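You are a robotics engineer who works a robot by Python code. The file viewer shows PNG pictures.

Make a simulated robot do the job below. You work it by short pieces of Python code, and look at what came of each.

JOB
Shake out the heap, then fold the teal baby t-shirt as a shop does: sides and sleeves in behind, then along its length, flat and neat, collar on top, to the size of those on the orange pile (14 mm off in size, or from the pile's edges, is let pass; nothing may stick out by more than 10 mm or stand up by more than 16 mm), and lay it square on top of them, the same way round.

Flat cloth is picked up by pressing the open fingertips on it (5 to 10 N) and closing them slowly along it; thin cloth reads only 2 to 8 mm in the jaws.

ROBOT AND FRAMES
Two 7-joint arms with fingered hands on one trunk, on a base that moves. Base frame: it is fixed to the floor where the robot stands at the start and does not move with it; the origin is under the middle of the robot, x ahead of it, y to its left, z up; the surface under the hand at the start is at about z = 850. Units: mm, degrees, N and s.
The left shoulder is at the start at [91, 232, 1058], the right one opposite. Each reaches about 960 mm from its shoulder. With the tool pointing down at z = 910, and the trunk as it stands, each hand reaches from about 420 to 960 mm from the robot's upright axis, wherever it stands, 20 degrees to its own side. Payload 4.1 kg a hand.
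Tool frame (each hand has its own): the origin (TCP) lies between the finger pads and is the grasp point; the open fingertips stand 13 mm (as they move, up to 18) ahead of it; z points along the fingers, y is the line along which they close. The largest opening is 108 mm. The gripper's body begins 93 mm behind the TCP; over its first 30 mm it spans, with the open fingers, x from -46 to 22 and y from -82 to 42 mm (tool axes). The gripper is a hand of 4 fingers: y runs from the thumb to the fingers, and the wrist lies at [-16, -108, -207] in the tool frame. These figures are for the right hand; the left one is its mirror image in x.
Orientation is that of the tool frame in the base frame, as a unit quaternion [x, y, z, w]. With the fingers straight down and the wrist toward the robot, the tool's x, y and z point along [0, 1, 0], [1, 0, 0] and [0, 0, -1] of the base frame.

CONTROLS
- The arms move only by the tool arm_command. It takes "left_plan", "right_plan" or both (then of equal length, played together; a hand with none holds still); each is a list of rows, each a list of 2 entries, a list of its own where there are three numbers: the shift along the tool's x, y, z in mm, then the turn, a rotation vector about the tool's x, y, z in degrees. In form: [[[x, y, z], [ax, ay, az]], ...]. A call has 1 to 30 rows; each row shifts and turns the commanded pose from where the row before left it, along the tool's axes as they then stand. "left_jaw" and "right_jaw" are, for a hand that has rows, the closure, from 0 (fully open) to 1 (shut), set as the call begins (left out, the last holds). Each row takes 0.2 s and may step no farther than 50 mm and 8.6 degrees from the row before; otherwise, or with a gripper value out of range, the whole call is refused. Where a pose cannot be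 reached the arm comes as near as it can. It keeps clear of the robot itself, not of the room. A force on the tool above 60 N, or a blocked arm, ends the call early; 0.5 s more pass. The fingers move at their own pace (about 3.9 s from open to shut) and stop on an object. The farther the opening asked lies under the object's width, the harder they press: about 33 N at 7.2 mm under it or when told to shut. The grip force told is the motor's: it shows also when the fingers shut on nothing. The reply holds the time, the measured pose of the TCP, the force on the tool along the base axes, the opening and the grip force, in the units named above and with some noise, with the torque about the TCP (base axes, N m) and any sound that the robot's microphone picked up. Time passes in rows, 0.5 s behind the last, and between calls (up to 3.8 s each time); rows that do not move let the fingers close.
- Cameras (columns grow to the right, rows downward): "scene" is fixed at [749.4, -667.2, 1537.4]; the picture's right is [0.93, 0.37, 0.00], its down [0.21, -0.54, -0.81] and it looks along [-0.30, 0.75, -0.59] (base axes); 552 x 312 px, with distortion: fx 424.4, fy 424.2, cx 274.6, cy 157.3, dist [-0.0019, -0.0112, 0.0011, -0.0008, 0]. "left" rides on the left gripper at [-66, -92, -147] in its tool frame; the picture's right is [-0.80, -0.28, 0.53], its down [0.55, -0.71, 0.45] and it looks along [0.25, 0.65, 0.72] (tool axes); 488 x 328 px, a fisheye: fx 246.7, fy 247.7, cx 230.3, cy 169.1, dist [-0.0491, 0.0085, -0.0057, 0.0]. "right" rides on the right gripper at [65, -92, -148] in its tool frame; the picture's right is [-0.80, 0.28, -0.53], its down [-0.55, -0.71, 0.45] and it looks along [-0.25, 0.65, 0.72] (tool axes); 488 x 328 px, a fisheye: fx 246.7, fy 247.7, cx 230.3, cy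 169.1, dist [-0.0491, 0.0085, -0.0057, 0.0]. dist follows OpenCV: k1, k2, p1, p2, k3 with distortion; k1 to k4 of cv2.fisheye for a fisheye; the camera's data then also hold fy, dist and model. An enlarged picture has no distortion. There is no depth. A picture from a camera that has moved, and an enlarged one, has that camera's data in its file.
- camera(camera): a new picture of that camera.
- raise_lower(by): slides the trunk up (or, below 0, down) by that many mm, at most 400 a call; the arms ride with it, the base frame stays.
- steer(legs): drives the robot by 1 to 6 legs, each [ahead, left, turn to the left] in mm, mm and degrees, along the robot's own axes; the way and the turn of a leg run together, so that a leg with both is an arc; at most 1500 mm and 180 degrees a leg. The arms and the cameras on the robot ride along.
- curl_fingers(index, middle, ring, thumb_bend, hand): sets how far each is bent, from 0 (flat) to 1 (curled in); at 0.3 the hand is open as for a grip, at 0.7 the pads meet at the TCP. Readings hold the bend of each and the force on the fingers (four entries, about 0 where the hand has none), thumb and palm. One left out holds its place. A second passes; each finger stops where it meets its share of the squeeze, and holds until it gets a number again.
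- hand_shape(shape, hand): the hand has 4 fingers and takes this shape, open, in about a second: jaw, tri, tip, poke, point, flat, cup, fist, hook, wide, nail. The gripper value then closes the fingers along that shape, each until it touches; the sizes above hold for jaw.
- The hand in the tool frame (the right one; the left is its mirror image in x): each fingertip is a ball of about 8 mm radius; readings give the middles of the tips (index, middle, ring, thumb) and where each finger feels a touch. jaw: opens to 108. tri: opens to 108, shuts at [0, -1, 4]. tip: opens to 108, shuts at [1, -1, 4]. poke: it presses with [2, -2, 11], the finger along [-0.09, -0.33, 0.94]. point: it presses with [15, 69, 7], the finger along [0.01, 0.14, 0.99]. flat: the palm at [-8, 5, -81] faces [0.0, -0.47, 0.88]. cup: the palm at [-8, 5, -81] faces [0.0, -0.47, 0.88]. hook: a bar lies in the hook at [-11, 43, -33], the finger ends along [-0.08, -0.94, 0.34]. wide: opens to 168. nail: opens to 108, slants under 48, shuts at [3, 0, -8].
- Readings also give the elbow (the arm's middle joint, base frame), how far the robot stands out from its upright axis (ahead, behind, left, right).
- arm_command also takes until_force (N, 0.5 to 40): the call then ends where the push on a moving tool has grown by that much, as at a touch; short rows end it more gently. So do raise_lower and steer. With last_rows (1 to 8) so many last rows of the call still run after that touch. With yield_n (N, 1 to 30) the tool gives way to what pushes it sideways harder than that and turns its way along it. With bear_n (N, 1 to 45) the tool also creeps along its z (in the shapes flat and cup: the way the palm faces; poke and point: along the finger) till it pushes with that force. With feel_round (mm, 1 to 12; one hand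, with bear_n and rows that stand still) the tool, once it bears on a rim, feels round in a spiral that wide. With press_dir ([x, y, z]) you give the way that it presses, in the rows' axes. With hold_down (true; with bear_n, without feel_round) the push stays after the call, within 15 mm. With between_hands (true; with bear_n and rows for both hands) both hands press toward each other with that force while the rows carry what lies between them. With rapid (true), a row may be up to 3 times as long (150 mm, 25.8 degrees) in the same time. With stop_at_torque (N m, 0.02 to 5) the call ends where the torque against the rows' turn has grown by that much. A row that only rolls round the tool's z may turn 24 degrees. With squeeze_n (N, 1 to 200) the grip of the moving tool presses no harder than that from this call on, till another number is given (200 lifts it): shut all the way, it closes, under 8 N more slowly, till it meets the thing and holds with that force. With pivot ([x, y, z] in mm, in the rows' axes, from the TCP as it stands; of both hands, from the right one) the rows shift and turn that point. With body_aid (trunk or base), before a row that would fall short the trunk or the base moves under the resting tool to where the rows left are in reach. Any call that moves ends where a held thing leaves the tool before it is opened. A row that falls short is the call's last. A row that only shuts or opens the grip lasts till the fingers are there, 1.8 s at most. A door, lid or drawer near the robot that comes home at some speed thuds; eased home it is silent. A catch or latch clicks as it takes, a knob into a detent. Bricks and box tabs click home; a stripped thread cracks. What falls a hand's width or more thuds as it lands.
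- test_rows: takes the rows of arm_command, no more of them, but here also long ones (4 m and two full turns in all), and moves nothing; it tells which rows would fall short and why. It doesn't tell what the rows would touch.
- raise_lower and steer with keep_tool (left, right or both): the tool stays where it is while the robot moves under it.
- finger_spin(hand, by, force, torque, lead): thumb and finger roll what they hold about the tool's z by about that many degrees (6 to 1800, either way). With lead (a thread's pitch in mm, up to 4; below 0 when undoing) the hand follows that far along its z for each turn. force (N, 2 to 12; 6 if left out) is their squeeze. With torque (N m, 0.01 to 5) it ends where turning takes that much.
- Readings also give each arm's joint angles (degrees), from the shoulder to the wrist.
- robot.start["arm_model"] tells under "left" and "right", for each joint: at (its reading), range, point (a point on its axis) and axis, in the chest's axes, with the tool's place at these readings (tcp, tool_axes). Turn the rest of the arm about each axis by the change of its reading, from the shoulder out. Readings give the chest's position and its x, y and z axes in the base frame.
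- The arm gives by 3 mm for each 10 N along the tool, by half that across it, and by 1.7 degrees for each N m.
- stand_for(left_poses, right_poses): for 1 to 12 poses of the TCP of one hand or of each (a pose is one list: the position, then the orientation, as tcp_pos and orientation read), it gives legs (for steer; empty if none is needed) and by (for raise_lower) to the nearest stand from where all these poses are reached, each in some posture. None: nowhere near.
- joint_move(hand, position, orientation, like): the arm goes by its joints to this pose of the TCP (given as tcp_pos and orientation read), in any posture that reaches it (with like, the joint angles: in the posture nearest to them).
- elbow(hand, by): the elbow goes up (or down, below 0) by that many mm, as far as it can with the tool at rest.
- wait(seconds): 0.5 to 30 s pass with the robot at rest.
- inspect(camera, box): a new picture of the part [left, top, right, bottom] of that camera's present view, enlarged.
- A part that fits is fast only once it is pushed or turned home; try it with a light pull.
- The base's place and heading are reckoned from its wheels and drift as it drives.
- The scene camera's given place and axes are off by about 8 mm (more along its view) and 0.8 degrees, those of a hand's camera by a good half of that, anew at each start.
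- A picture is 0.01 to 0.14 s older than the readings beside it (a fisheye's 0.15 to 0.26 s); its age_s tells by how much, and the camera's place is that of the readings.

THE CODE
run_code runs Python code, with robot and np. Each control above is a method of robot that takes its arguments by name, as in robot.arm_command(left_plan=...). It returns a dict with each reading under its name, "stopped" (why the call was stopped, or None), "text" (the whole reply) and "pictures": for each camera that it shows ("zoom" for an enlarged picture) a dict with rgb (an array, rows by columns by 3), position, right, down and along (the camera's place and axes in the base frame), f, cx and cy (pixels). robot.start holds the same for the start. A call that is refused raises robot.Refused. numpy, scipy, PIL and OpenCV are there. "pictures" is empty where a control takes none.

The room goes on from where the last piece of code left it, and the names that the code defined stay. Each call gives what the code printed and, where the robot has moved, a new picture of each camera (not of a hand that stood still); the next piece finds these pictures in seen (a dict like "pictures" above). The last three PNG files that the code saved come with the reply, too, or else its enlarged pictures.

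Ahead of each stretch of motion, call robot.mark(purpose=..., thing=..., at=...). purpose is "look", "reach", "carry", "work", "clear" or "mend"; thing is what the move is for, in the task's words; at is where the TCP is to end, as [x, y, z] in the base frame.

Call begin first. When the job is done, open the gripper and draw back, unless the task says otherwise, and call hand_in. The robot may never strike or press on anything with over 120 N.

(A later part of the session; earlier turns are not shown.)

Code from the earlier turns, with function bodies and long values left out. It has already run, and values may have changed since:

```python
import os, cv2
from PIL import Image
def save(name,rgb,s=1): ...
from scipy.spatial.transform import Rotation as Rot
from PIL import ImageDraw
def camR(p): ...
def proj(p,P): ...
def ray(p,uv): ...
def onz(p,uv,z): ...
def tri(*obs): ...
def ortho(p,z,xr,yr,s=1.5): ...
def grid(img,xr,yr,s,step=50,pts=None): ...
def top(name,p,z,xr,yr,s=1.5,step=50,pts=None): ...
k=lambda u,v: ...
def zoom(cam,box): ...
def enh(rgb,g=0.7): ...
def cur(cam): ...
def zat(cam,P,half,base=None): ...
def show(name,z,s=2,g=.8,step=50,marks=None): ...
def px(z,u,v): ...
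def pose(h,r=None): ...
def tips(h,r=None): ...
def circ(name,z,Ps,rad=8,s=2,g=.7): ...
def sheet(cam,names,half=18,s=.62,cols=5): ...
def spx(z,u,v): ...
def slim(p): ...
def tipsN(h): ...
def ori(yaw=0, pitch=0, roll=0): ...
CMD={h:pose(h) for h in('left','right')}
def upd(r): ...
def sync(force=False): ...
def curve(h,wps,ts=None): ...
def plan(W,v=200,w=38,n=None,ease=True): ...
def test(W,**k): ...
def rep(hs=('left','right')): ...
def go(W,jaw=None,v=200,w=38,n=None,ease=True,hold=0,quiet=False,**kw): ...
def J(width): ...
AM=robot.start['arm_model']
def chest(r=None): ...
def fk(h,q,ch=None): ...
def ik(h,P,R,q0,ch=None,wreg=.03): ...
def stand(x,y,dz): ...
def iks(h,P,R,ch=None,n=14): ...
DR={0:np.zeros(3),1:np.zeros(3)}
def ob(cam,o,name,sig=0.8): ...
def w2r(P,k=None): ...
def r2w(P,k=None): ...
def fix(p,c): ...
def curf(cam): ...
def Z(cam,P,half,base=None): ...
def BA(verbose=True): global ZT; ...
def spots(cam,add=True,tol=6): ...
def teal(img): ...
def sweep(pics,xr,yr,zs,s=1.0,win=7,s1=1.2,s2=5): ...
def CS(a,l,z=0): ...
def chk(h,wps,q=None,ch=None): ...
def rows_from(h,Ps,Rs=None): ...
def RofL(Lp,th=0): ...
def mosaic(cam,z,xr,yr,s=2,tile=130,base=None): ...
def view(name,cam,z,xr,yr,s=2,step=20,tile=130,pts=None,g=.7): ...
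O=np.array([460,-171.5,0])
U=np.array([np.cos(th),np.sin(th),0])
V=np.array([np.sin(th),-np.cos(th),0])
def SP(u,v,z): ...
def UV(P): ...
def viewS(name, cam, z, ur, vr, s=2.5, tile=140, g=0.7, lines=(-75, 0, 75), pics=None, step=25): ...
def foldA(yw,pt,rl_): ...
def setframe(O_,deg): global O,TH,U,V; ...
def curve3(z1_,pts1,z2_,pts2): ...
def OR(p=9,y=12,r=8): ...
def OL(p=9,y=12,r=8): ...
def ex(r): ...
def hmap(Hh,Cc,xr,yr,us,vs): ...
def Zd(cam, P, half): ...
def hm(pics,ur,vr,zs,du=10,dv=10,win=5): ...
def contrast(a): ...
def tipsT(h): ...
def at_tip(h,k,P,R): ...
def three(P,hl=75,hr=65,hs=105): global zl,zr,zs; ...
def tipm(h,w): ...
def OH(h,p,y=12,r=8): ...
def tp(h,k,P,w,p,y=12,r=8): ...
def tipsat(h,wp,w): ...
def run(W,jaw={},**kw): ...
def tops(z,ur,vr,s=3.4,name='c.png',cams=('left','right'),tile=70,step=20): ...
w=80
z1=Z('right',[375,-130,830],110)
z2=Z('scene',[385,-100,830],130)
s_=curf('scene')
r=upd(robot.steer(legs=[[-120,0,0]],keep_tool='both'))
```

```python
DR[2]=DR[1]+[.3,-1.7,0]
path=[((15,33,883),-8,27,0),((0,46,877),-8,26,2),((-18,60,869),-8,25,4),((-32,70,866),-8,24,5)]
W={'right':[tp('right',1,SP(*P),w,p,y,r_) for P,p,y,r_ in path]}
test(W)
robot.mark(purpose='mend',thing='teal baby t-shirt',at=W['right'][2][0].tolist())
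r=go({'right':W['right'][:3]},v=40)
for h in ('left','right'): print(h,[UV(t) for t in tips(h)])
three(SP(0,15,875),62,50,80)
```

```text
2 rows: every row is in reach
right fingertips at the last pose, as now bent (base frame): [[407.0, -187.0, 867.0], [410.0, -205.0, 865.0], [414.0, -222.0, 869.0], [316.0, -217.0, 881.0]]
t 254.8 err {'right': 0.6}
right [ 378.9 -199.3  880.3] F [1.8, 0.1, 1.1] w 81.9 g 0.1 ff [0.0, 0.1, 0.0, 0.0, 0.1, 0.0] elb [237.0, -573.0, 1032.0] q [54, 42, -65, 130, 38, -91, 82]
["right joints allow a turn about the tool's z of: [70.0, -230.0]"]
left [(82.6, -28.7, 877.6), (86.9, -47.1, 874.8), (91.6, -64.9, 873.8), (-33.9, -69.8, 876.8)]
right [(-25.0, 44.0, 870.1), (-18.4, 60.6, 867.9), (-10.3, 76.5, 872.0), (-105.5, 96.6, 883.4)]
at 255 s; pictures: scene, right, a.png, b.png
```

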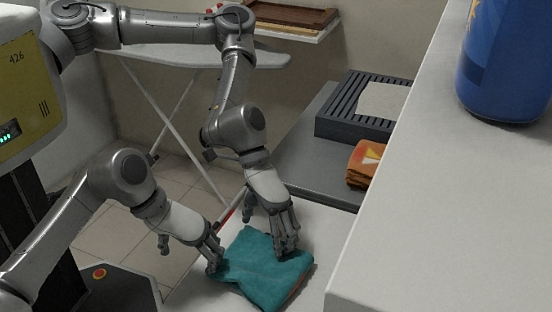

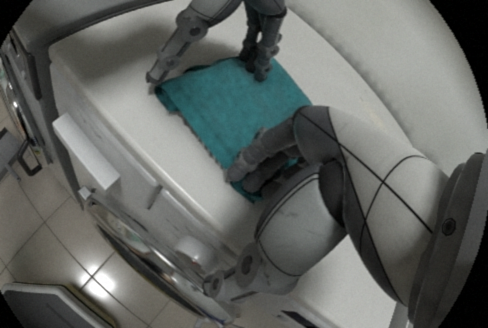

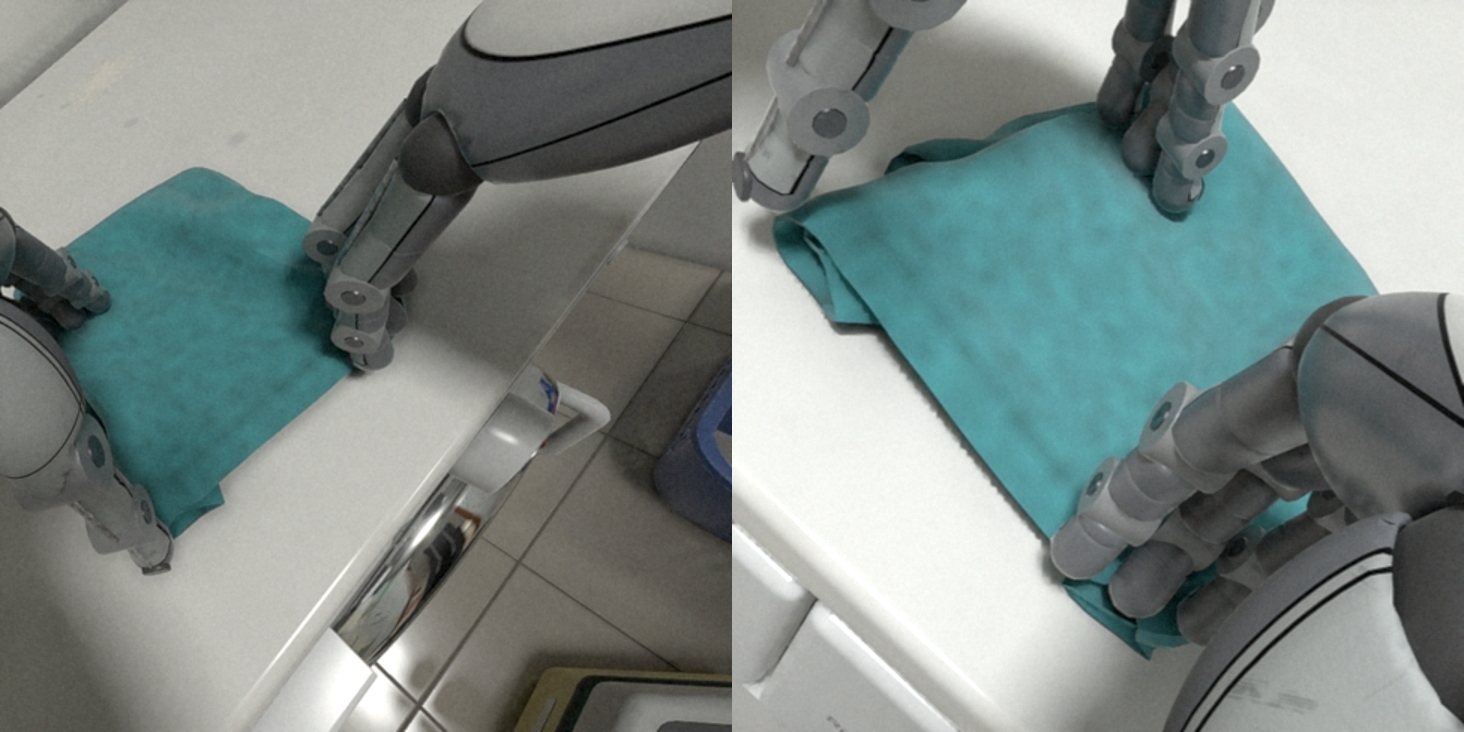

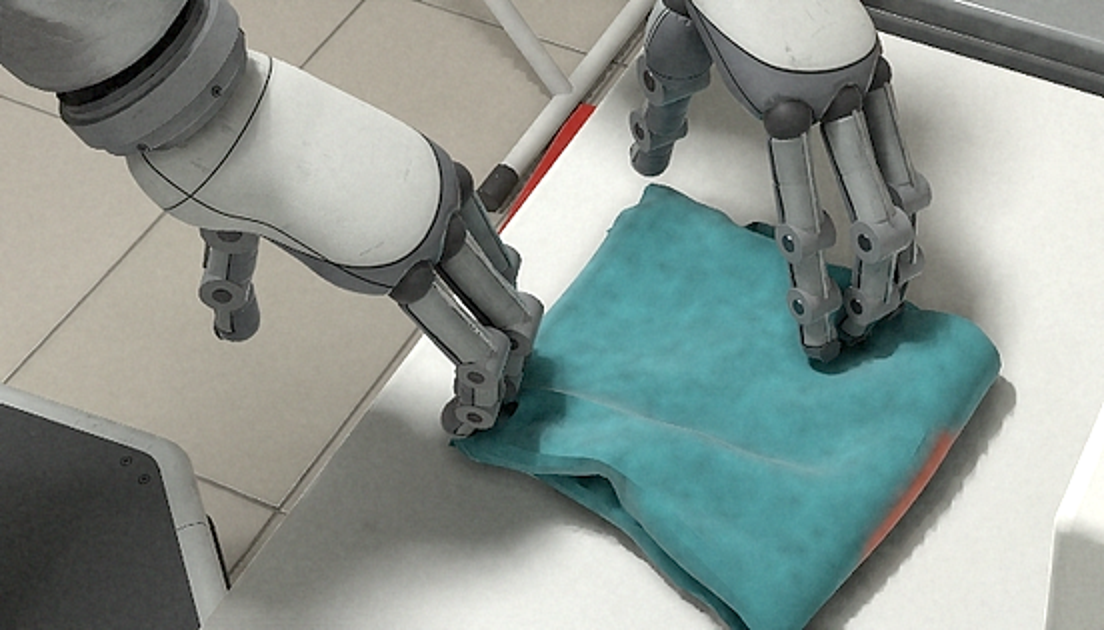

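```python
path=[((-19,62,895),-8,24,4),((30,56,908),-8,17,6),((82,48,903),-6,12,8)]
W={'right':[tp('right',1,SP(*P),w,p,y,r_) for P,p,y,r_ in path]}
robot.mark(purpose='reach',thing='teal baby t-shirt',at=W['right'][2][0].tolist())
r=go(W,v=120)
three(SP(30,0,872),72,62,85)
tops(868,(-60,160),(-100,100))
pl=[Z('left',SP(40,0,875),75),Z('right',SP(40,0,875),66)]
_=hm(pl,(-40,130),(-80,80),np.arange(850,905,2.0),win=4,du=10)
```

```text
t 256.6 err {'right': 0.3}
right [ 479.3 -202.2  913.3] F [0.5, -0.3, 0.5] w 81.9 g 0.1 ff [0.1, 0.0, 0.0, 0.0, 0.0, 0.0] elb [258.1, -552.0, 1052.0] q [58, 39, -60, 116, 41, -89, 85]
["right joints allow a turn about the tool's z of: [90.0, -240.0]"]
      -80  -70  -60  -50  -40  -30  -20  -10    0   10   20   30   40   50   60   70   80
 130    .    .   33    .    .   47    .   23   21   19    .    .    .    .    .   35    .
 120    .   53    9    .    3    .    .   19   19   19    .    .    .    .   43    .   -1
 110    .   37    .   15    9   29   25   23   19   15   35    .    .    .    .   11    .
 100    .    .    .    .    .    .   31   23   19   17   39    .    .   -1   -1    .    .
  90   17    .    .   -1    .   11   17   11   19   19   17   17   13    9    7    .    .
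  80   21    .   -1    7    7   17   21   17   11   13   15   19   33   31   33   39    .
  70   27    .   51   17   19   19   23   13   13   15   17   17   37   35   39   39    .
  60   33   35   53   23   21   21   35   15   17   17   17   19   31   41   39   39    .
  50   35   41   43   23   19   19   17   15   13   17   15   19   31   37   35   39   43
  40   35   43   41   41   53   17   11   11   11   13   11   29   29   33   33   35   33
  30   31   39   39   21   23   17    9    9    9   15   13   13   29   31   31   31   31
  20   43   49   37   33   23   15    9    9   11   11   11   15   31   33   31   29   33
  10   25    .    .   39   21   15   13   11    9   13   15   17   21   33   31   31    .
   0    .   17   25   25   23   19   11   11   11   15   15   17   25   27   31   19    .
 -10    .   23   27   19   19   19   11    7   11    9    9   11    9    .    .    7    .
 -20    .   21   29   21   19   -1    9    7   -1   -1   -1   -1    1   -1   15   -1    5
 -30    .    .   -1   -1   -1    1   -1   -1   -1   -1   -1   -1   -1   -1   -1   -1   25
 -40   43    .   -1   -1   -1    1   -1   -1   -1   -1   -1    5    1   53   51    1    .
at 257 s; pictures: scene, right, a.png, b.png, c.png
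```

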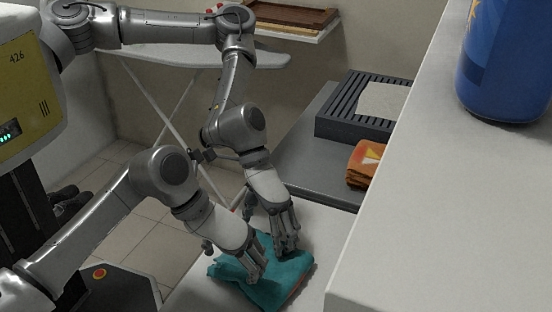

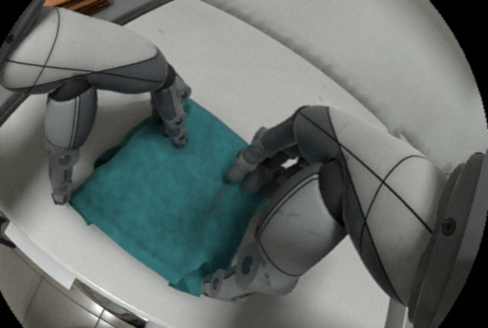

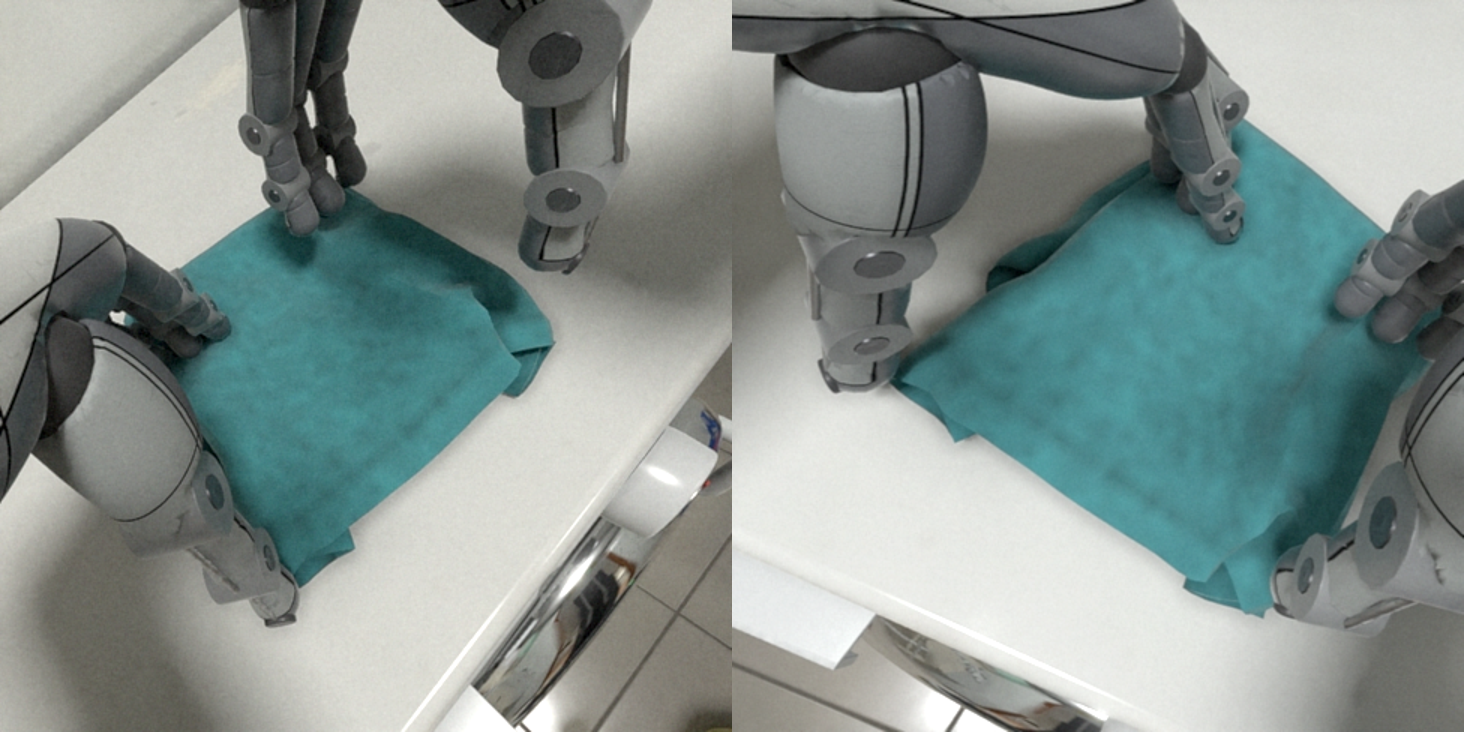

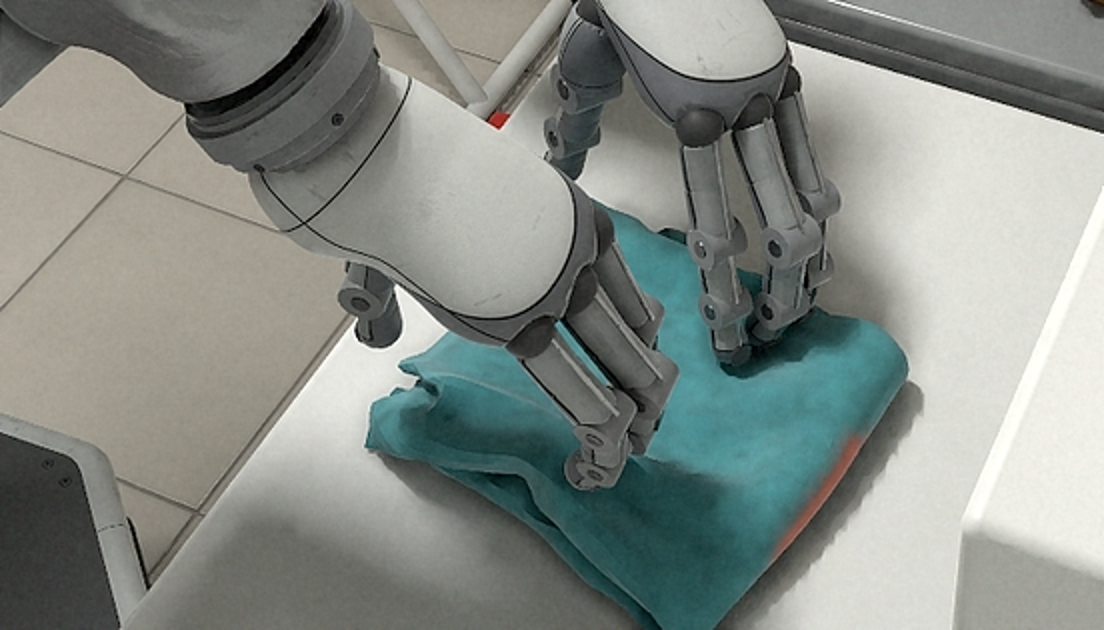

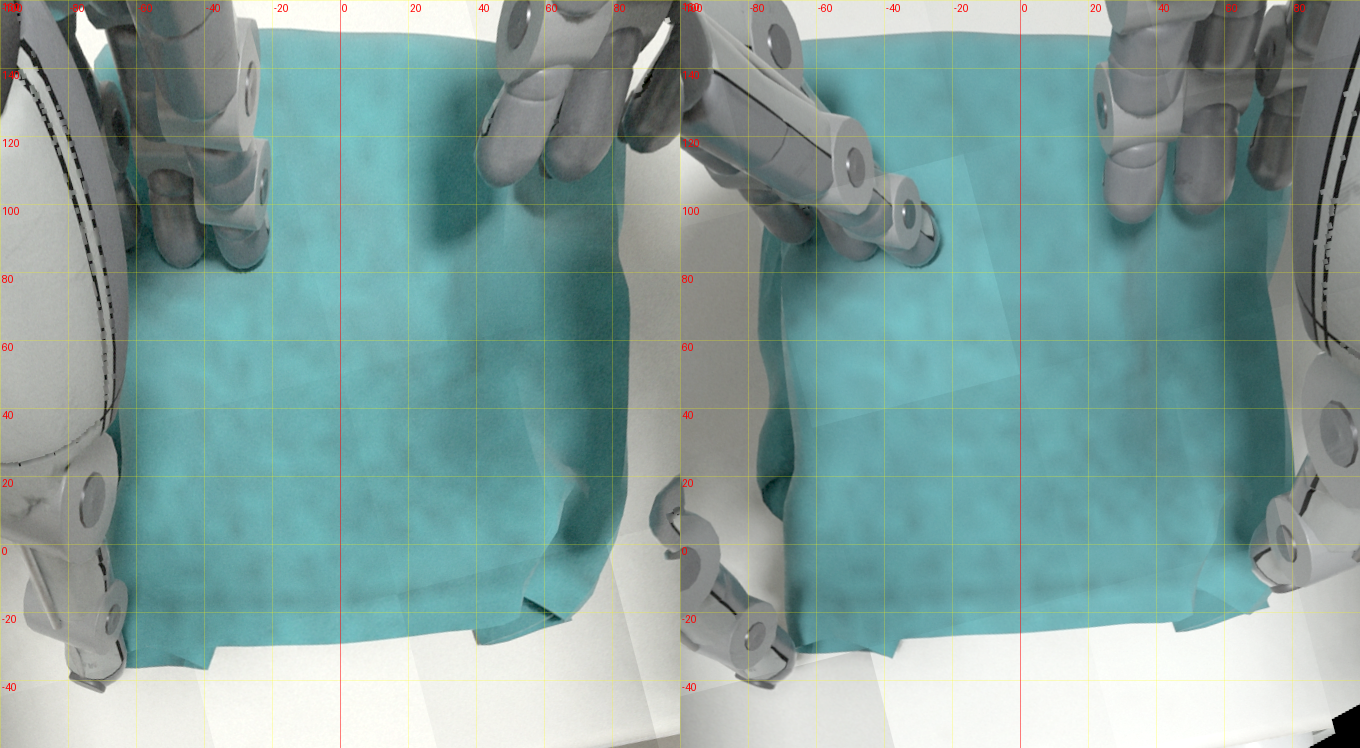

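```python
sync(True)
wl=105; 
pR=tp('right',1,SP(84,46,873),w,-6,12,8)
pLf=(CMD['left'][0]+[0,0,-1.5],CMD['left'][1])
C0=SP(-14,-4,0); C1=np.array([364.,-135.,0]); 
def mv(wp,t,ang=11.1,C0=C0,C1=C1):
    Rz=Rot.from_euler('z',ang*t,degrees=True); return (Rz.apply(wp[0]-C0)+C0+(C1-C0)*t,Rz*wp[1])
W={'left':[mv(pLf,t) for t in (.33,.66,1)],'right':[mv(pR,t) for t in (.33,.66,1)]}
test({'left':[pLf]+W['left'],'right':[pR]+W['right']})
robot.mark(purpose='reach',thing='teal baby t-shirt',at=pR[0].tolist())
r=go({'left':[pLf],'right':[pR]},v=60)
robot.mark(purpose='work',thing='teal baby t-shirt',at=W['right'][-1][0].tolist())
r=go(W,v=55)
setframe(C1,-3.4)
for h in ('left','right'): print(h,[UV(t) for t in tips(h)])
three(SP(30,0,865),72,62,85)
tops(862,(-50,180),(-100,100))
```

```text
5 rows: every row is in reach
left fingertips at the last pose, as now bent (base frame): [[461.0, -116.0, 876.0], [467.0, -98.0, 872.0], [472.0, -80.0, 872.0], [348.0, -68.0, 874.0]]
right fingertips at the last pose, as now bent (base frame): [[456.0, -172.0, 874.0], [459.0, -190.0, 872.0], [462.0, -207.0, 874.0], [364.0, -201.0, 884.0]]
t 257.8 err {'left': 0.5, 'right': 0.6}
left [ 495.7 -102.7  877.9] F [0.2, 0.2, 0.2] w 104.7 g 0.0 ff [0.0, 0.1, 0.0, 0.0, 0.0, 0.0] elb [261.0, 288.0, 1156.0] q [73, 50, -88, 111, 45, -45, 72]
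right [ 482.3 -200.5  883.7] F [0.5, 1.1, 0.3] w 81.9 g 0.1 ff [0.0, 0.0, 0.0, 0.1, 0.0, 0.0] elb [251.0, -550.0, 1034.0] q [55, 38, -61, 114, 37, -86, 84]
["left joints allow a turn about the tool's z of: [30.0, -50.0]", "right joints allow a turn about the tool's z of: [90.0, -240.0]"]
t 260.3 err {'left': 0.3, 'right': 0.8}
left [405.4 -90.7 878. ] F [1.8, -0.1, -0.3] w 104.7 g 0.1 ff [0.0, 0.0, 0.1, 0.0, 0.1, 0.0] elb [236.0, 318.0, 1128.0] q [66, 54, -86, 130, 30, -63, 93]
right [ 410.9 -189.   882.7] F [2.4, -0.2, 0.9] w 81.0 g 0.0 ff [0.1, 0.0, 0.0, 0.0, 0.0, 0.0] elb [238.0, -570.0, 1028.0] q [53, 41, -64, 126, 36, -86, 82]
["left joints allow a turn about the tool's z of: [270.0, -50.0]", "right joints allow a turn about the tool's z of: [90.0, -240.0]"]
left [(96.9, -24.8, 876.1), (101.1, -43.2, 873.3), (105.9, -61.1, 872.2), (-19.7, -65.6, 875.2)]
right [(94.8, 31.9, 875.2), (97.5, 49.9, 872.7), (101.6, 67.0, 874.6), (4.0, 65.4, 883.5)]
at 260 s; pictures: scene, right, left, a.png, b.png, c.png
```

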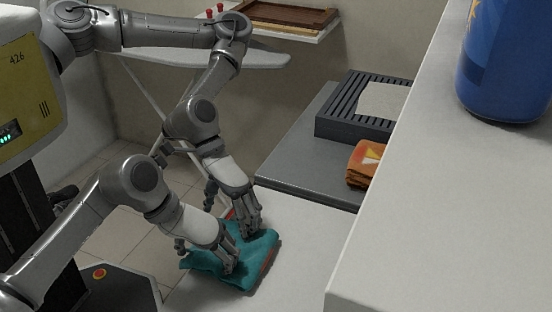

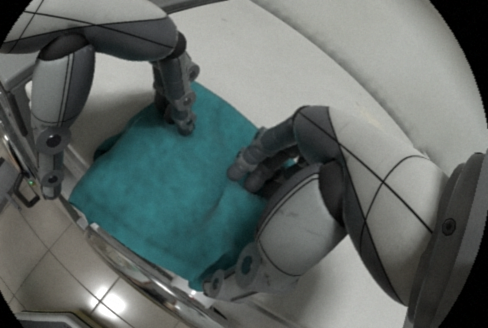

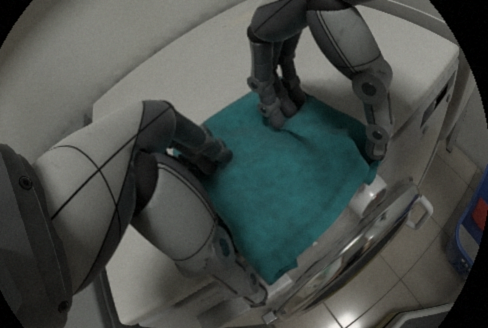

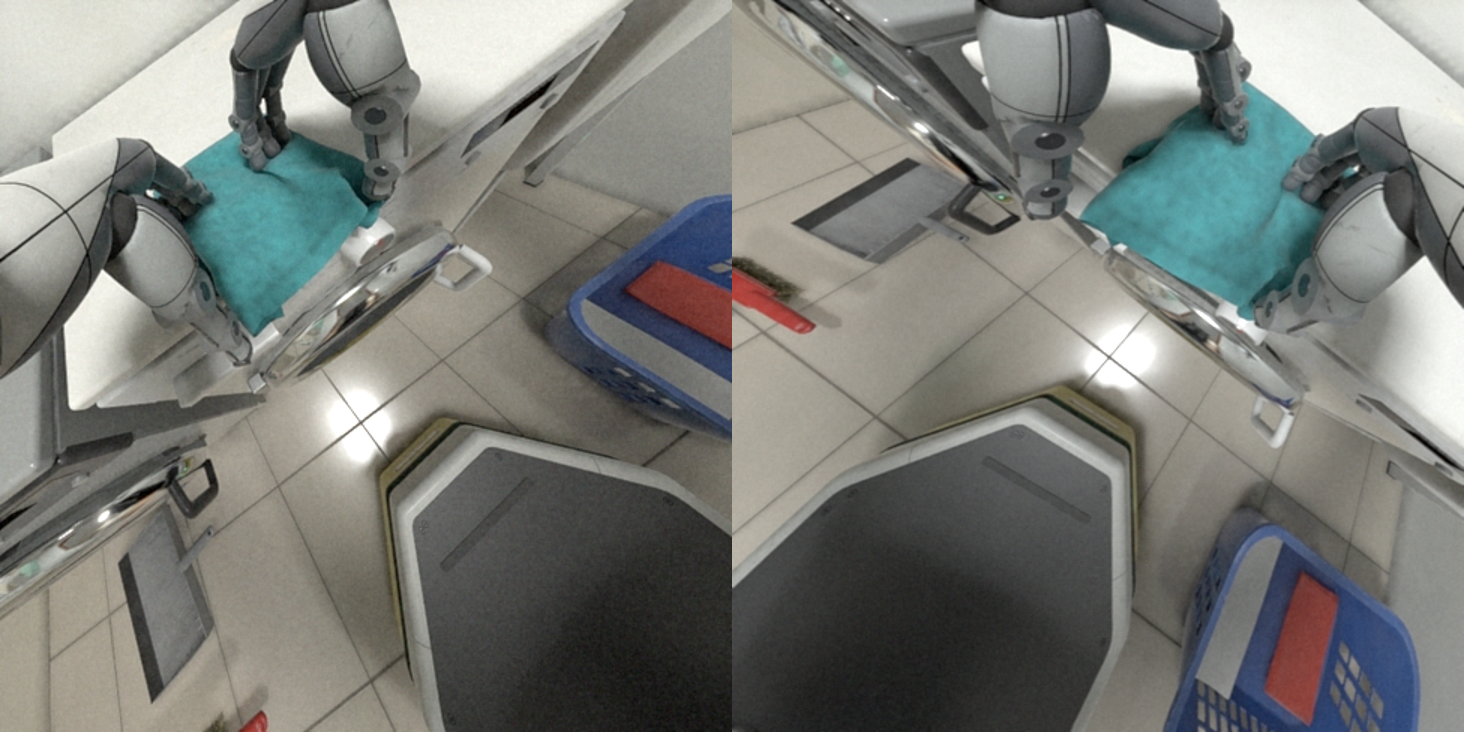

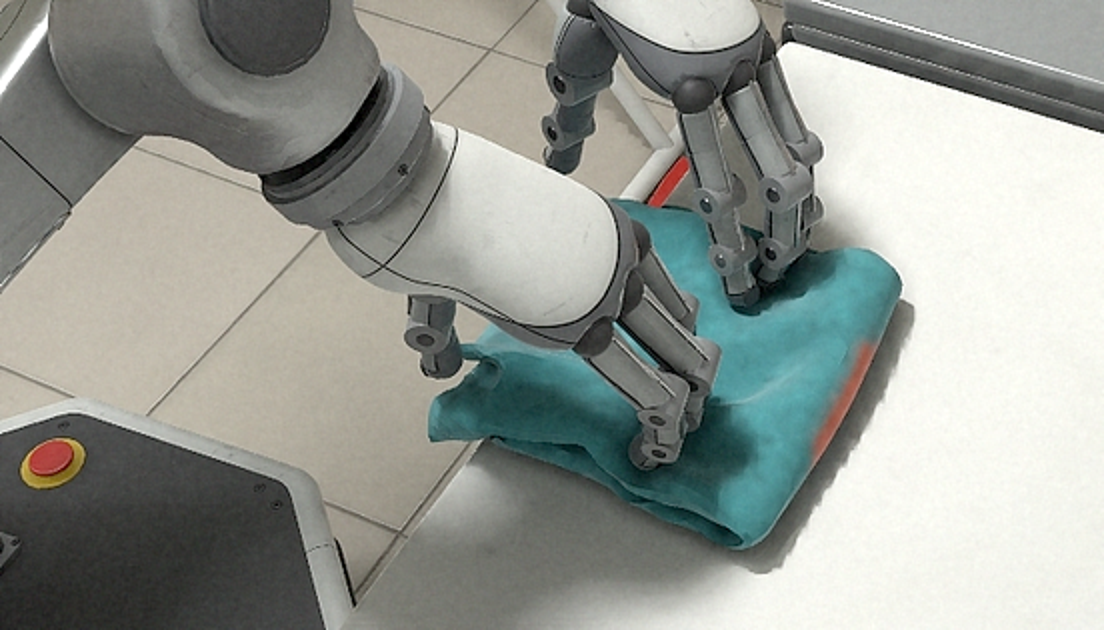

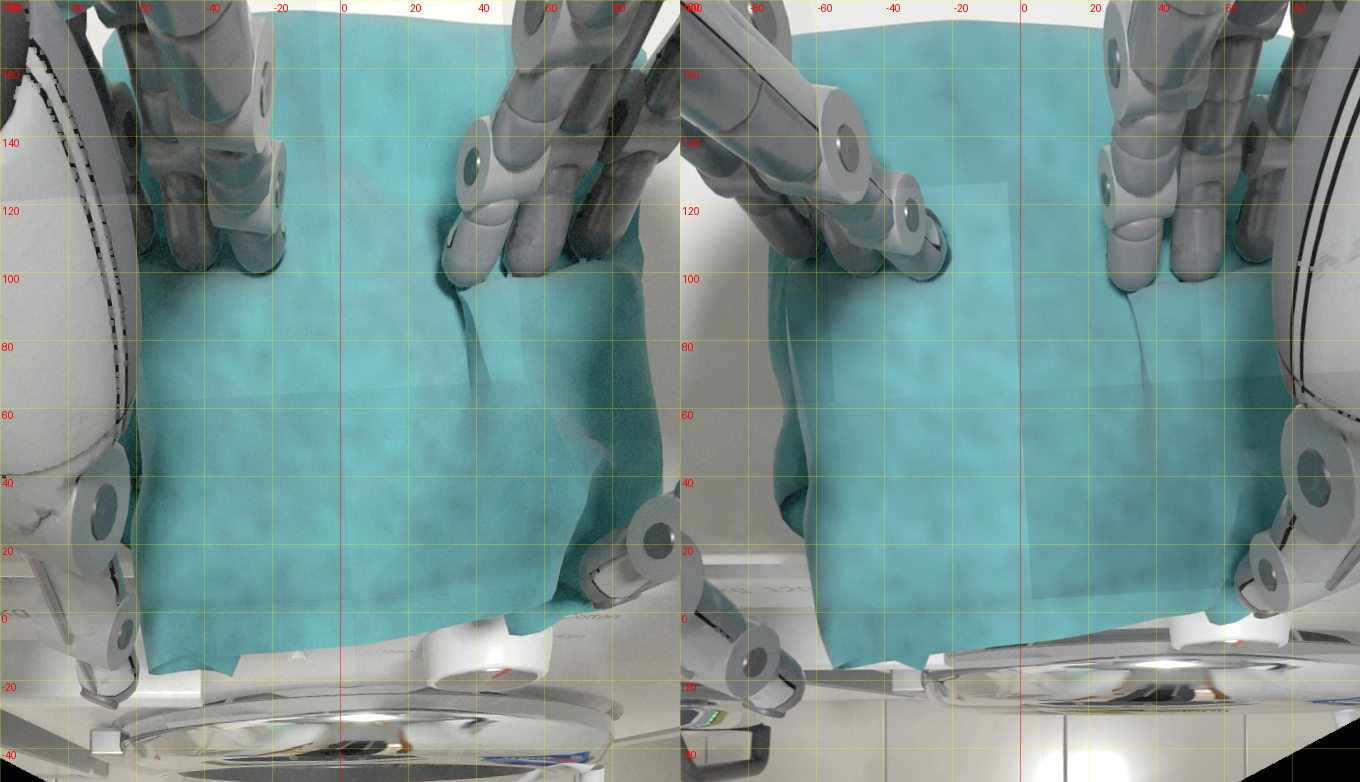

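```python
sync(True)
W={'left':[(CMD['left'][0]+[0,0,28],CMD['left'][1]),(SP(-22,-44,908),OL(20,12,7)),(SP(-52,-43,868),OL(48,12,5))],
   'right':[(CMD['right'][0]+[0,0,28],CMD['right'][1]),(SP(-12,58,912),OR(20,12,7)),(SP(-42,60,872),OR(48,12,5))]}
for h in W: print(tipsat(h,W[h][1],60),tipsat(h,W[h][2],44))
test(W)
robot.mark(purpose='reach',thing='teal baby t-shirt',at=W['right'][-1][0].tolist())
r=go({h:W[h][:1] for h in W},n=2,quiet=True,ease=False)
r=go({h:W[h][1:] for h in W},jaw={'left':J(46),'right':J(46)},v=110,w=30)
for h in ('left','right'): print(h,[UV(t) for t in tips(h)])
three(SP(10,5,865),72,72,80)
```

```text
[(12.8, -28.8, 918.0), (16.5, -46.8, 916.0), (19.1, -65.3, 917.2), (-55.9, -53.2, 892.0)] [(-30.7, -31.2, 888.1), (-27.1, -49.3, 886.7), (-25.9, -67.9, 887.6), (-69.6, -47.4, 843.4)]
[(22.8, 42.8, 922.0), (26.5, 60.8, 920.0), (29.1, 79.3, 921.2), (-45.9, 67.2, 896.0)] [(-20.7, 48.2, 892.1), (-17.1, 66.3, 890.7), (-15.9, 84.9, 891.6), (-59.6, 64.4, 847.4)]
9 rows: every row is in reach
left fingertips at the last pose, as now bent (base frame): [[355.0, -106.0, 911.0], [360.0, -87.0, 910.0], [363.0, -69.0, 911.0], [277.0, -75.0, 821.0]]
right fingertips at the last pose, as now bent (base frame): [[353.0, -182.0, 905.0], [354.0, -200.0, 904.0], [354.0, -217.0, 906.0], [289.0, -198.0, 835.0]]
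["left joints allow a turn about the tool's z of: [50.0, -50.0]", "right joints allow a turn about the tool's z of: [90.0, -240.0]"]
t 264.4 err {'left': 0.7, 'right': 1.1}
left [314.1 -89.3 867.8] F [0.3, 2.5, -2.5] w 45.3 g 0.1 ff [0.0, 0.1, 0.0, 0.1, 0.0, 0.0] elb [155.0, 316.0, 973.0] q [41, 46, -101, 128, -55, -86, 109]
right [ 317.7 -191.9  872.5] F [-0.8, -1.8, -2.2] w 45.3 g 0.1 ff [0.0, 0.0, 0.0, 0.1, 0.0, 0.0] elb [147.0, -576.0, 923.0] q [35, 37, -94, 126, -54, -93, 101]
["left joints allow a turn about the tool's z of: [140.0, -50.0]", "right joints allow a turn about the tool's z of: [40.0, -200.0]"]
left [(-30.8, -30.9, 888.8), (-27.5, -48.6, 887.1), (-24.3, -66.3, 888.5), (-70.4, -46.9, 842.5)]
right [(-20.2, 48.3, 891.5), (-17.2, 66.1, 891.5), (-16.6, 82.8, 893.1), (-60.2, 64.5, 847.6)]
at 264 s; pictures: scene, right, left, a.png, b.png
```

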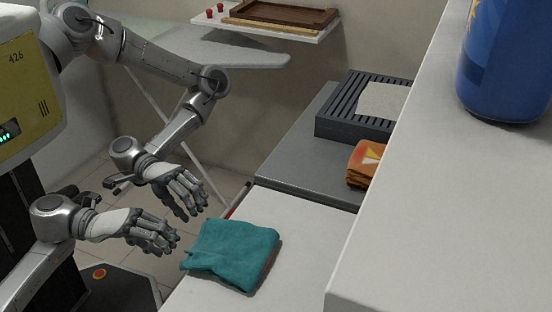

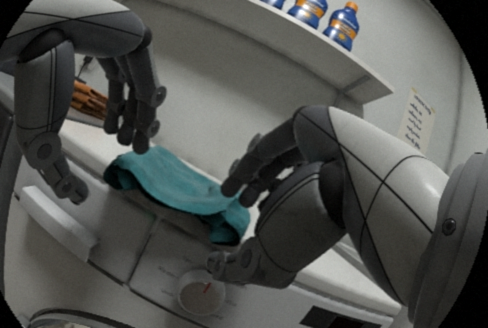

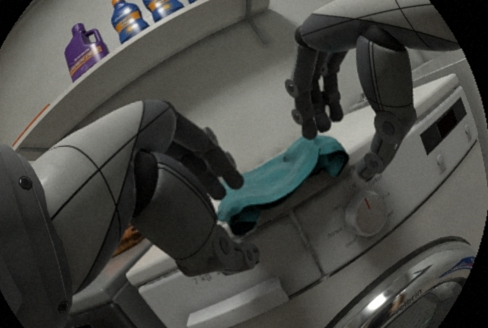

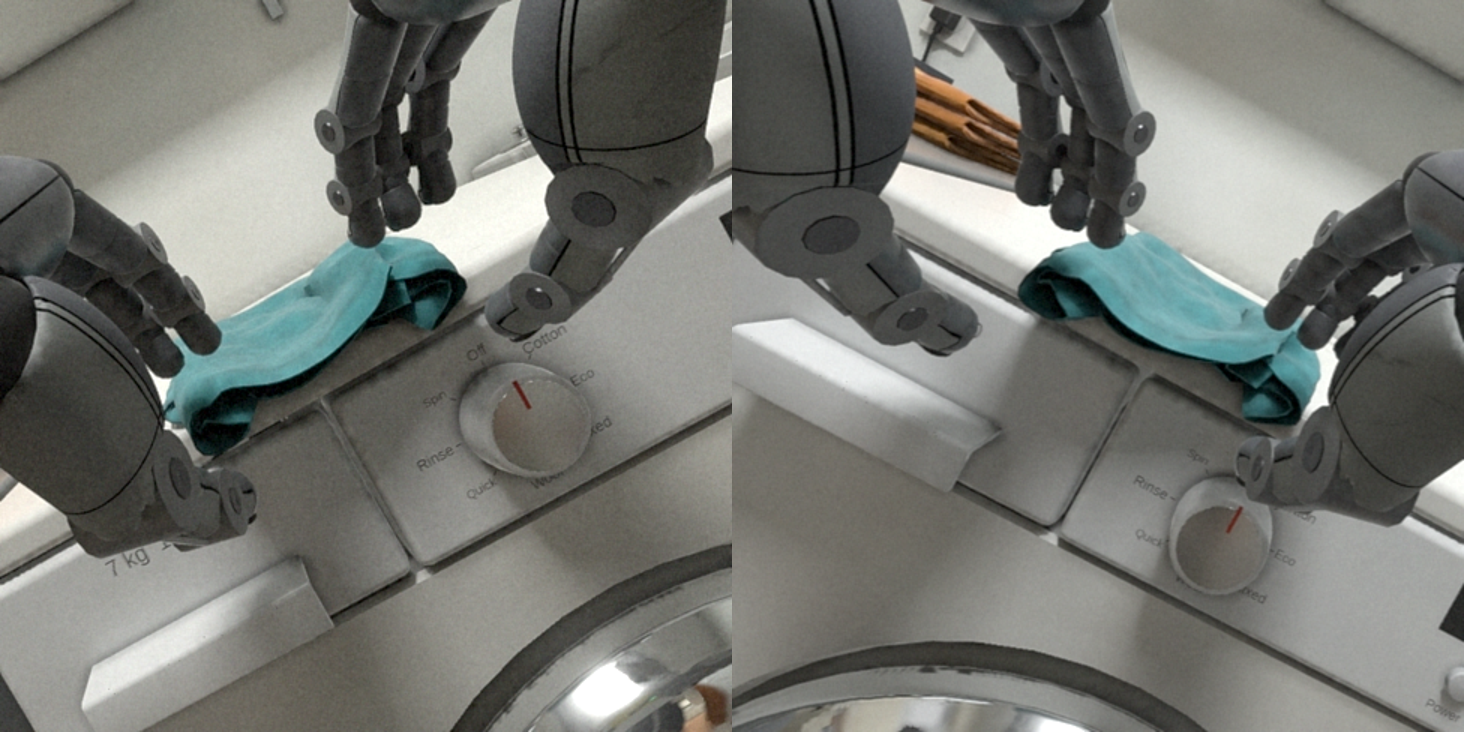

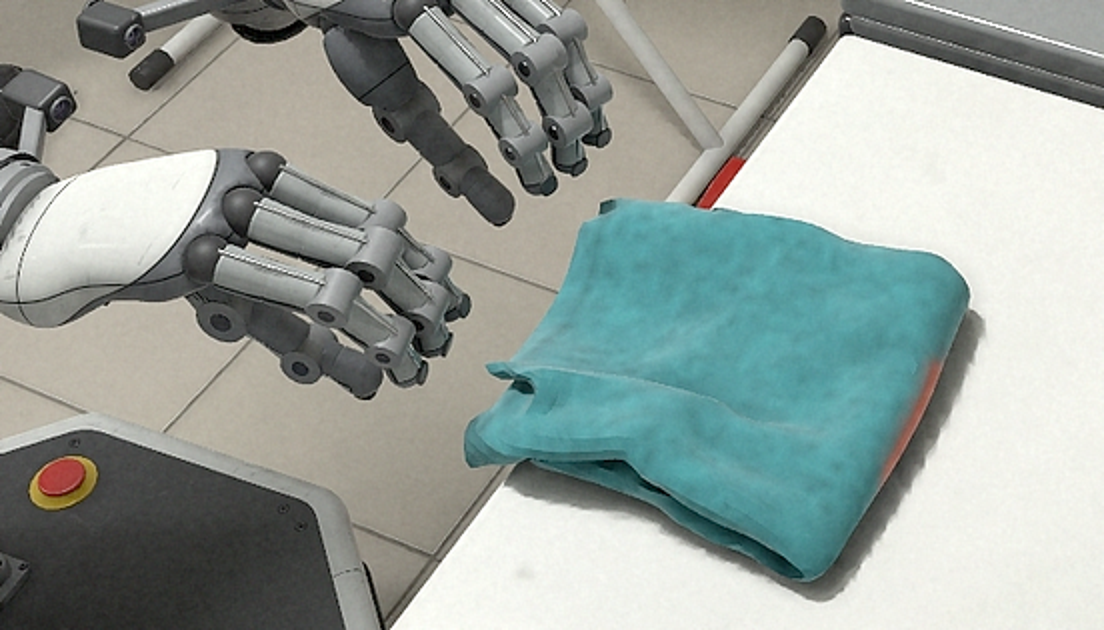

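```python
def front(cam,u0,vr,zr_,s=7,tile=50,g=.5,step=10):
    vs=np.arange(vr[0],vr[1],1/s); zs_=np.arange(zr_[1],zr_[0],-1/s); Zz,Vv=np.meshgrid(zs_,vs,indexing='ij')
    P=O+u0*U+Vv[...,None]*V+Zz[...,None]*np.array([0,0,1.]); out=np.zeros(P.shape,np.uint8); base=curf(cam)
    nt=int(np.ceil((vr[1]-vr[0])/tile)); b=np.linspace(0,len(vs),nt+1).astype(int)
    for i,j in zip(b[:-1],b[1:]):
        c=P[P.shape[0]//2,(i+j)//2]; hv=(j-i)/s/2+4
        z=Z(cam,c,[4,hv,(zr_[1]-zr_[0])/2+4],base); uv=proj(z,P[:,i:j]).astype(np.float32)
        out[:,i:j]=cv2.remap(z['rgb'],uv[...,0],uv[...,1],cv2.INTER_CUBIC)
    im=Image.fromarray(enh(out,g)); d=ImageDraw.Draw(im,'RGBA')
    for z_ in range(int(np.ceil(zr_[0]/step))*step,zr_[1],step): y=(zr_[1]-z_)*s; d.line([(0,y),(im.width,y)],fill=(255,255,0,50)); d.text((2,y+1),str(z_),fill=(255,0,0,255))
    for v in range(int(np.ceil(vr[0]/step))*step,vr[1],step): x=(v-vr[0])*s; d.line([(x,0),(x,im.height)],fill=(255,255,0,50)); d.text((x+2,2),str(v),fill=(255,0,0,255))
    return np.array(im)
Image.fromarray(np.vstack([front(c,-5,(-85,95),(830,900)) for c in ('left','right')])).save('a.png')
viewS('b.png','scene',870,(-40,190),(-100,110),s=3.6,tile=110,step=20)
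for c in ('left','right'): print(c,UV(curf(c)['position']))
```

```text
left (-234.7, -21.6, 903.3)
right (-220.3, 32.6, 909.6)
at 264 s; pictures: a.png, b.png
```

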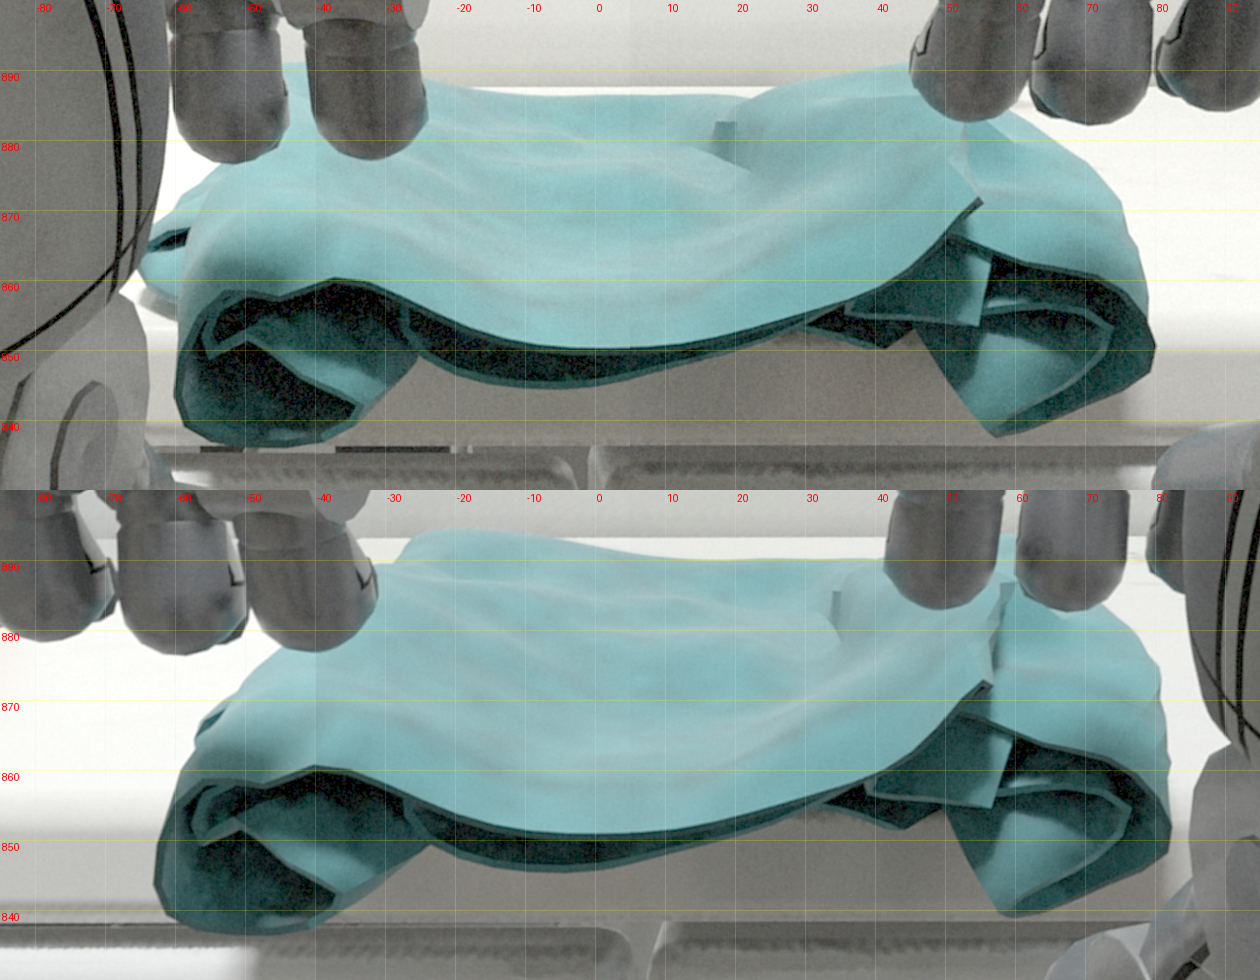

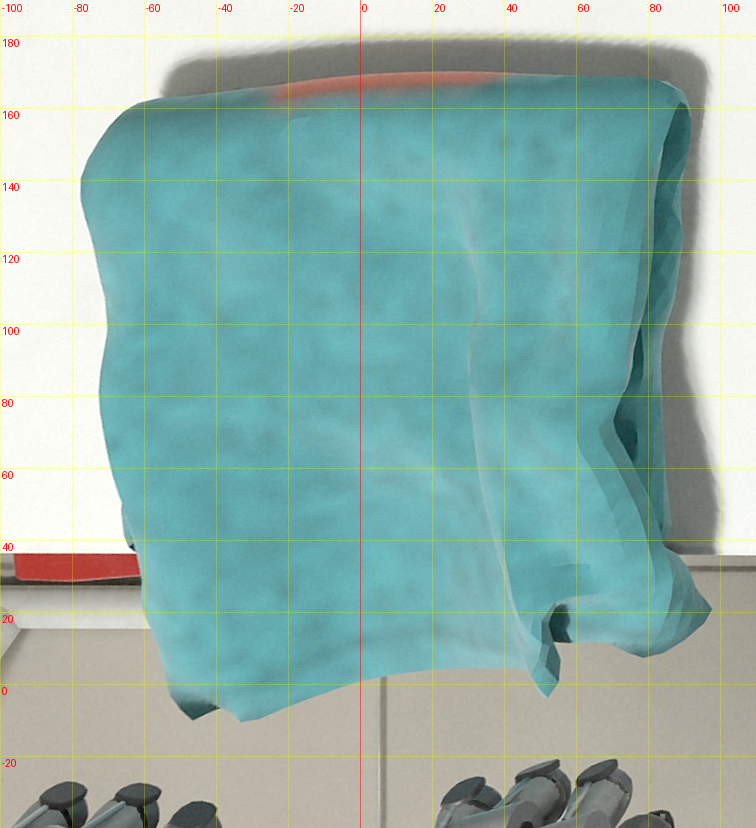

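```python
sync(True)
a1=tp('right',1,SP(36,68,898),46,44,12,5); a2=tp('right',1,SP(37,68,882),46,44,12,5); a3=tp('right',1,SP(21,69,880),46,44,12,5); a4=tp('right',1,SP(20,69,897),46,50,12,5)
for a in (a1,a2,a3,a4): print(tipsat('right',a,46))
bL=tp('left',3,SP(-30,-48,828),70,62,12,5); bR=tp('right',3,SP(-28,66,834),70,62,12,5)
cL=tp('left',3,SP(-2,-48,827),70,62,12,5); cR=tp('right',3,SP(2,66,831),70,62,12,5)
print(tipsat('left',cL,70),tipsat('right',cR,70))
test({'right':[a1,a2,a3,a4,bR,cR],'left':[CMD['left']]*4+[bL,cL]})
```

```text
[(32.4, 49.9, 899.4), (36.0, 68.0, 898.0), (37.3, 86.6, 899.1), (-10.8, 67.3, 856.3)]
[(33.4, 49.9, 883.4), (37.0, 68.0, 882.0), (38.3, 86.6, 883.1), (-9.8, 67.3, 840.3)]
[(17.4, 50.9, 881.4), (21.0, 69.0, 880.0), (22.3, 87.6, 881.1), (-25.8, 68.3, 838.3)]
[(16.4, 50.9, 898.4), (20.0, 69.0, 897.0), (21.1, 87.6, 897.8), (-22.3, 66.9, 850.8)]
[(37.7, -32.7, 903.3), (41.3, -50.8, 901.8), (41.9, -69.5, 901.9), (-2.0, -48.0, 827.0)] [(41.7, 50.7, 907.3), (45.3, 68.8, 905.8), (45.9, 87.5, 905.9), (2.0, 66.0, 831.0)]
7 rows: every row is in reach
left fingertips at the last pose, as now bent (base frame): [[398.0, -103.0, 893.0], [403.0, -85.0, 891.0], [405.0, -68.0, 892.0], [370.0, -88.0, 837.0]]
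right fingertips at the last pose, as now bent (base frame): [[398.0, -189.0, 895.0], [400.0, -207.0, 895.0], [399.0, -224.0, 895.0], [369.0, -200.0, 842.0]]
at 264 s; pictures: scene
```

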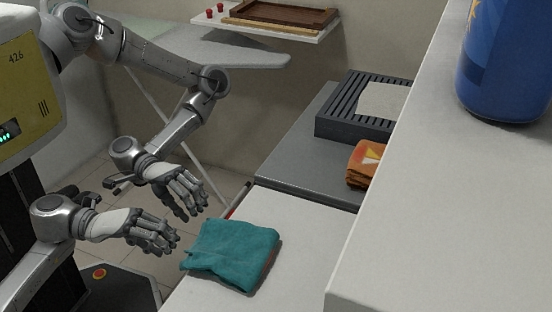

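```python
a4=tp('right',1,SP(17,69,890),46,54,12,5)
cR=tp('right',3,SP(-2,66,830),46,70,12,5); bL=tp('left',3,SP(-30,-48,829),46,62,12,5); cL=tp('left',3,SP(-4,-48,826),46,70,12,5)
print(tipsat('right',a4,46),tipsat('left',cL,46),tipsat('right',cR,46))
test({'right':[a1,a2,a3,a4,cR],'left':[CMD['left']]*3+[bL,cL]})
robot.mark(purpose='work',thing='teal baby t-shirt',at=a3[0].tolist())
a0=tp('right',1,SP(12,67,900),46,46,12,5)
r=go({'right':[a0,a1,a2]},v=70,quiet=True)
r=go({'right':[a3]},v=35,quiet=True)
robot.mark(purpose='reach',thing='teal baby t-shirt',at=a4[0].tolist())
r=go({'right':[a4],'left':[bL]},v=60,w=25)
for h in ('left','right'): print(h,[UV(t) for t in tips(h)])
Image.fromarray(np.vstack([front(c,-8,(-85,95),(815,895)) for c in ('left','right')])).save('a.png')
zs=Z('scene',SP(40,5,865),85); show('b.png',zs,2)
for c in ('left','right'): print(c,UV(curf(c)['position']))
```

```text
[(13.4, 50.9, 891.4), (17.0, 69.0, 890.0), (17.9, 87.6, 890.6), (-22.0, 66.0, 841.1)] [(16.8, -36.8, 884.8), (20.4, -54.9, 883.3), (20.8, -73.6, 883.0), (-4.0, -48.0, 826.0)] [(18.8, 54.8, 888.8), (22.4, 72.9, 887.3), (22.8, 91.6, 887.0), (-2.0, 66.0, 830.0)]
8 rows: every row is in reach
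left fingertips at the last pose, as now bent (base frame): [[383.0, -99.0, 885.0], [388.0, -80.0, 883.0], [390.0, -63.0, 884.0], [363.0, -86.0, 825.0]]
right fingertips at the last pose, as now bent (base frame): [[381.0, -192.0, 887.0], [383.0, -210.0, 887.0], [382.0, -227.0, 887.0], [359.0, -201.0, 830.0]]
["right joints allow a turn about the tool's z of: [50.0, -200.0]"]
["right joints allow a turn about the tool's z of: [40.0, -200.0]"]
t 268.4 err {'right': 0.7, 'left': 0.3}
right [ 354.  -197.   867.7] F [-2.6, -2.3, -2.2] w 45.3 g 0.1 ff [0.1, 0.0, 0.1, 0.0, 0.0, 0.1] elb [153.9, -582.0, 933.0] q [37, 39, -93, 120, -57, -89, 107]
left [348.3 -88.8 858.2] F [-1.6, 2.7, -4.4] w 45.3 g 0.0 ff [0.1, 0.0, 0.0, 0.1, 0.0, 0.0] elb [157.0, 303.0, 960.0] q [40, 43, -100, 114, -68, -87, 120]
["left joints allow a turn about the tool's z of: [220.0, -60.0]", "right joints allow a turn about the tool's z of: [50.0, -200.0]"]
left [(-1.9, -35.3, 884.3), (1.3, -53.0, 882.4), (3.7, -70.8, 883.4), (-30.4, -48.3, 829.4)]
right [(14.4, 51.7, 889.0), (17.4, 69.6, 888.9), (17.7, 86.3, 890.2), (-21.1, 66.8, 841.1)]
left (-203.3, -19.9, 851.4)
right (-186.3, 35.3, 888.4)
at 268 s; pictures: scene, right, left, a.png, b.png
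```

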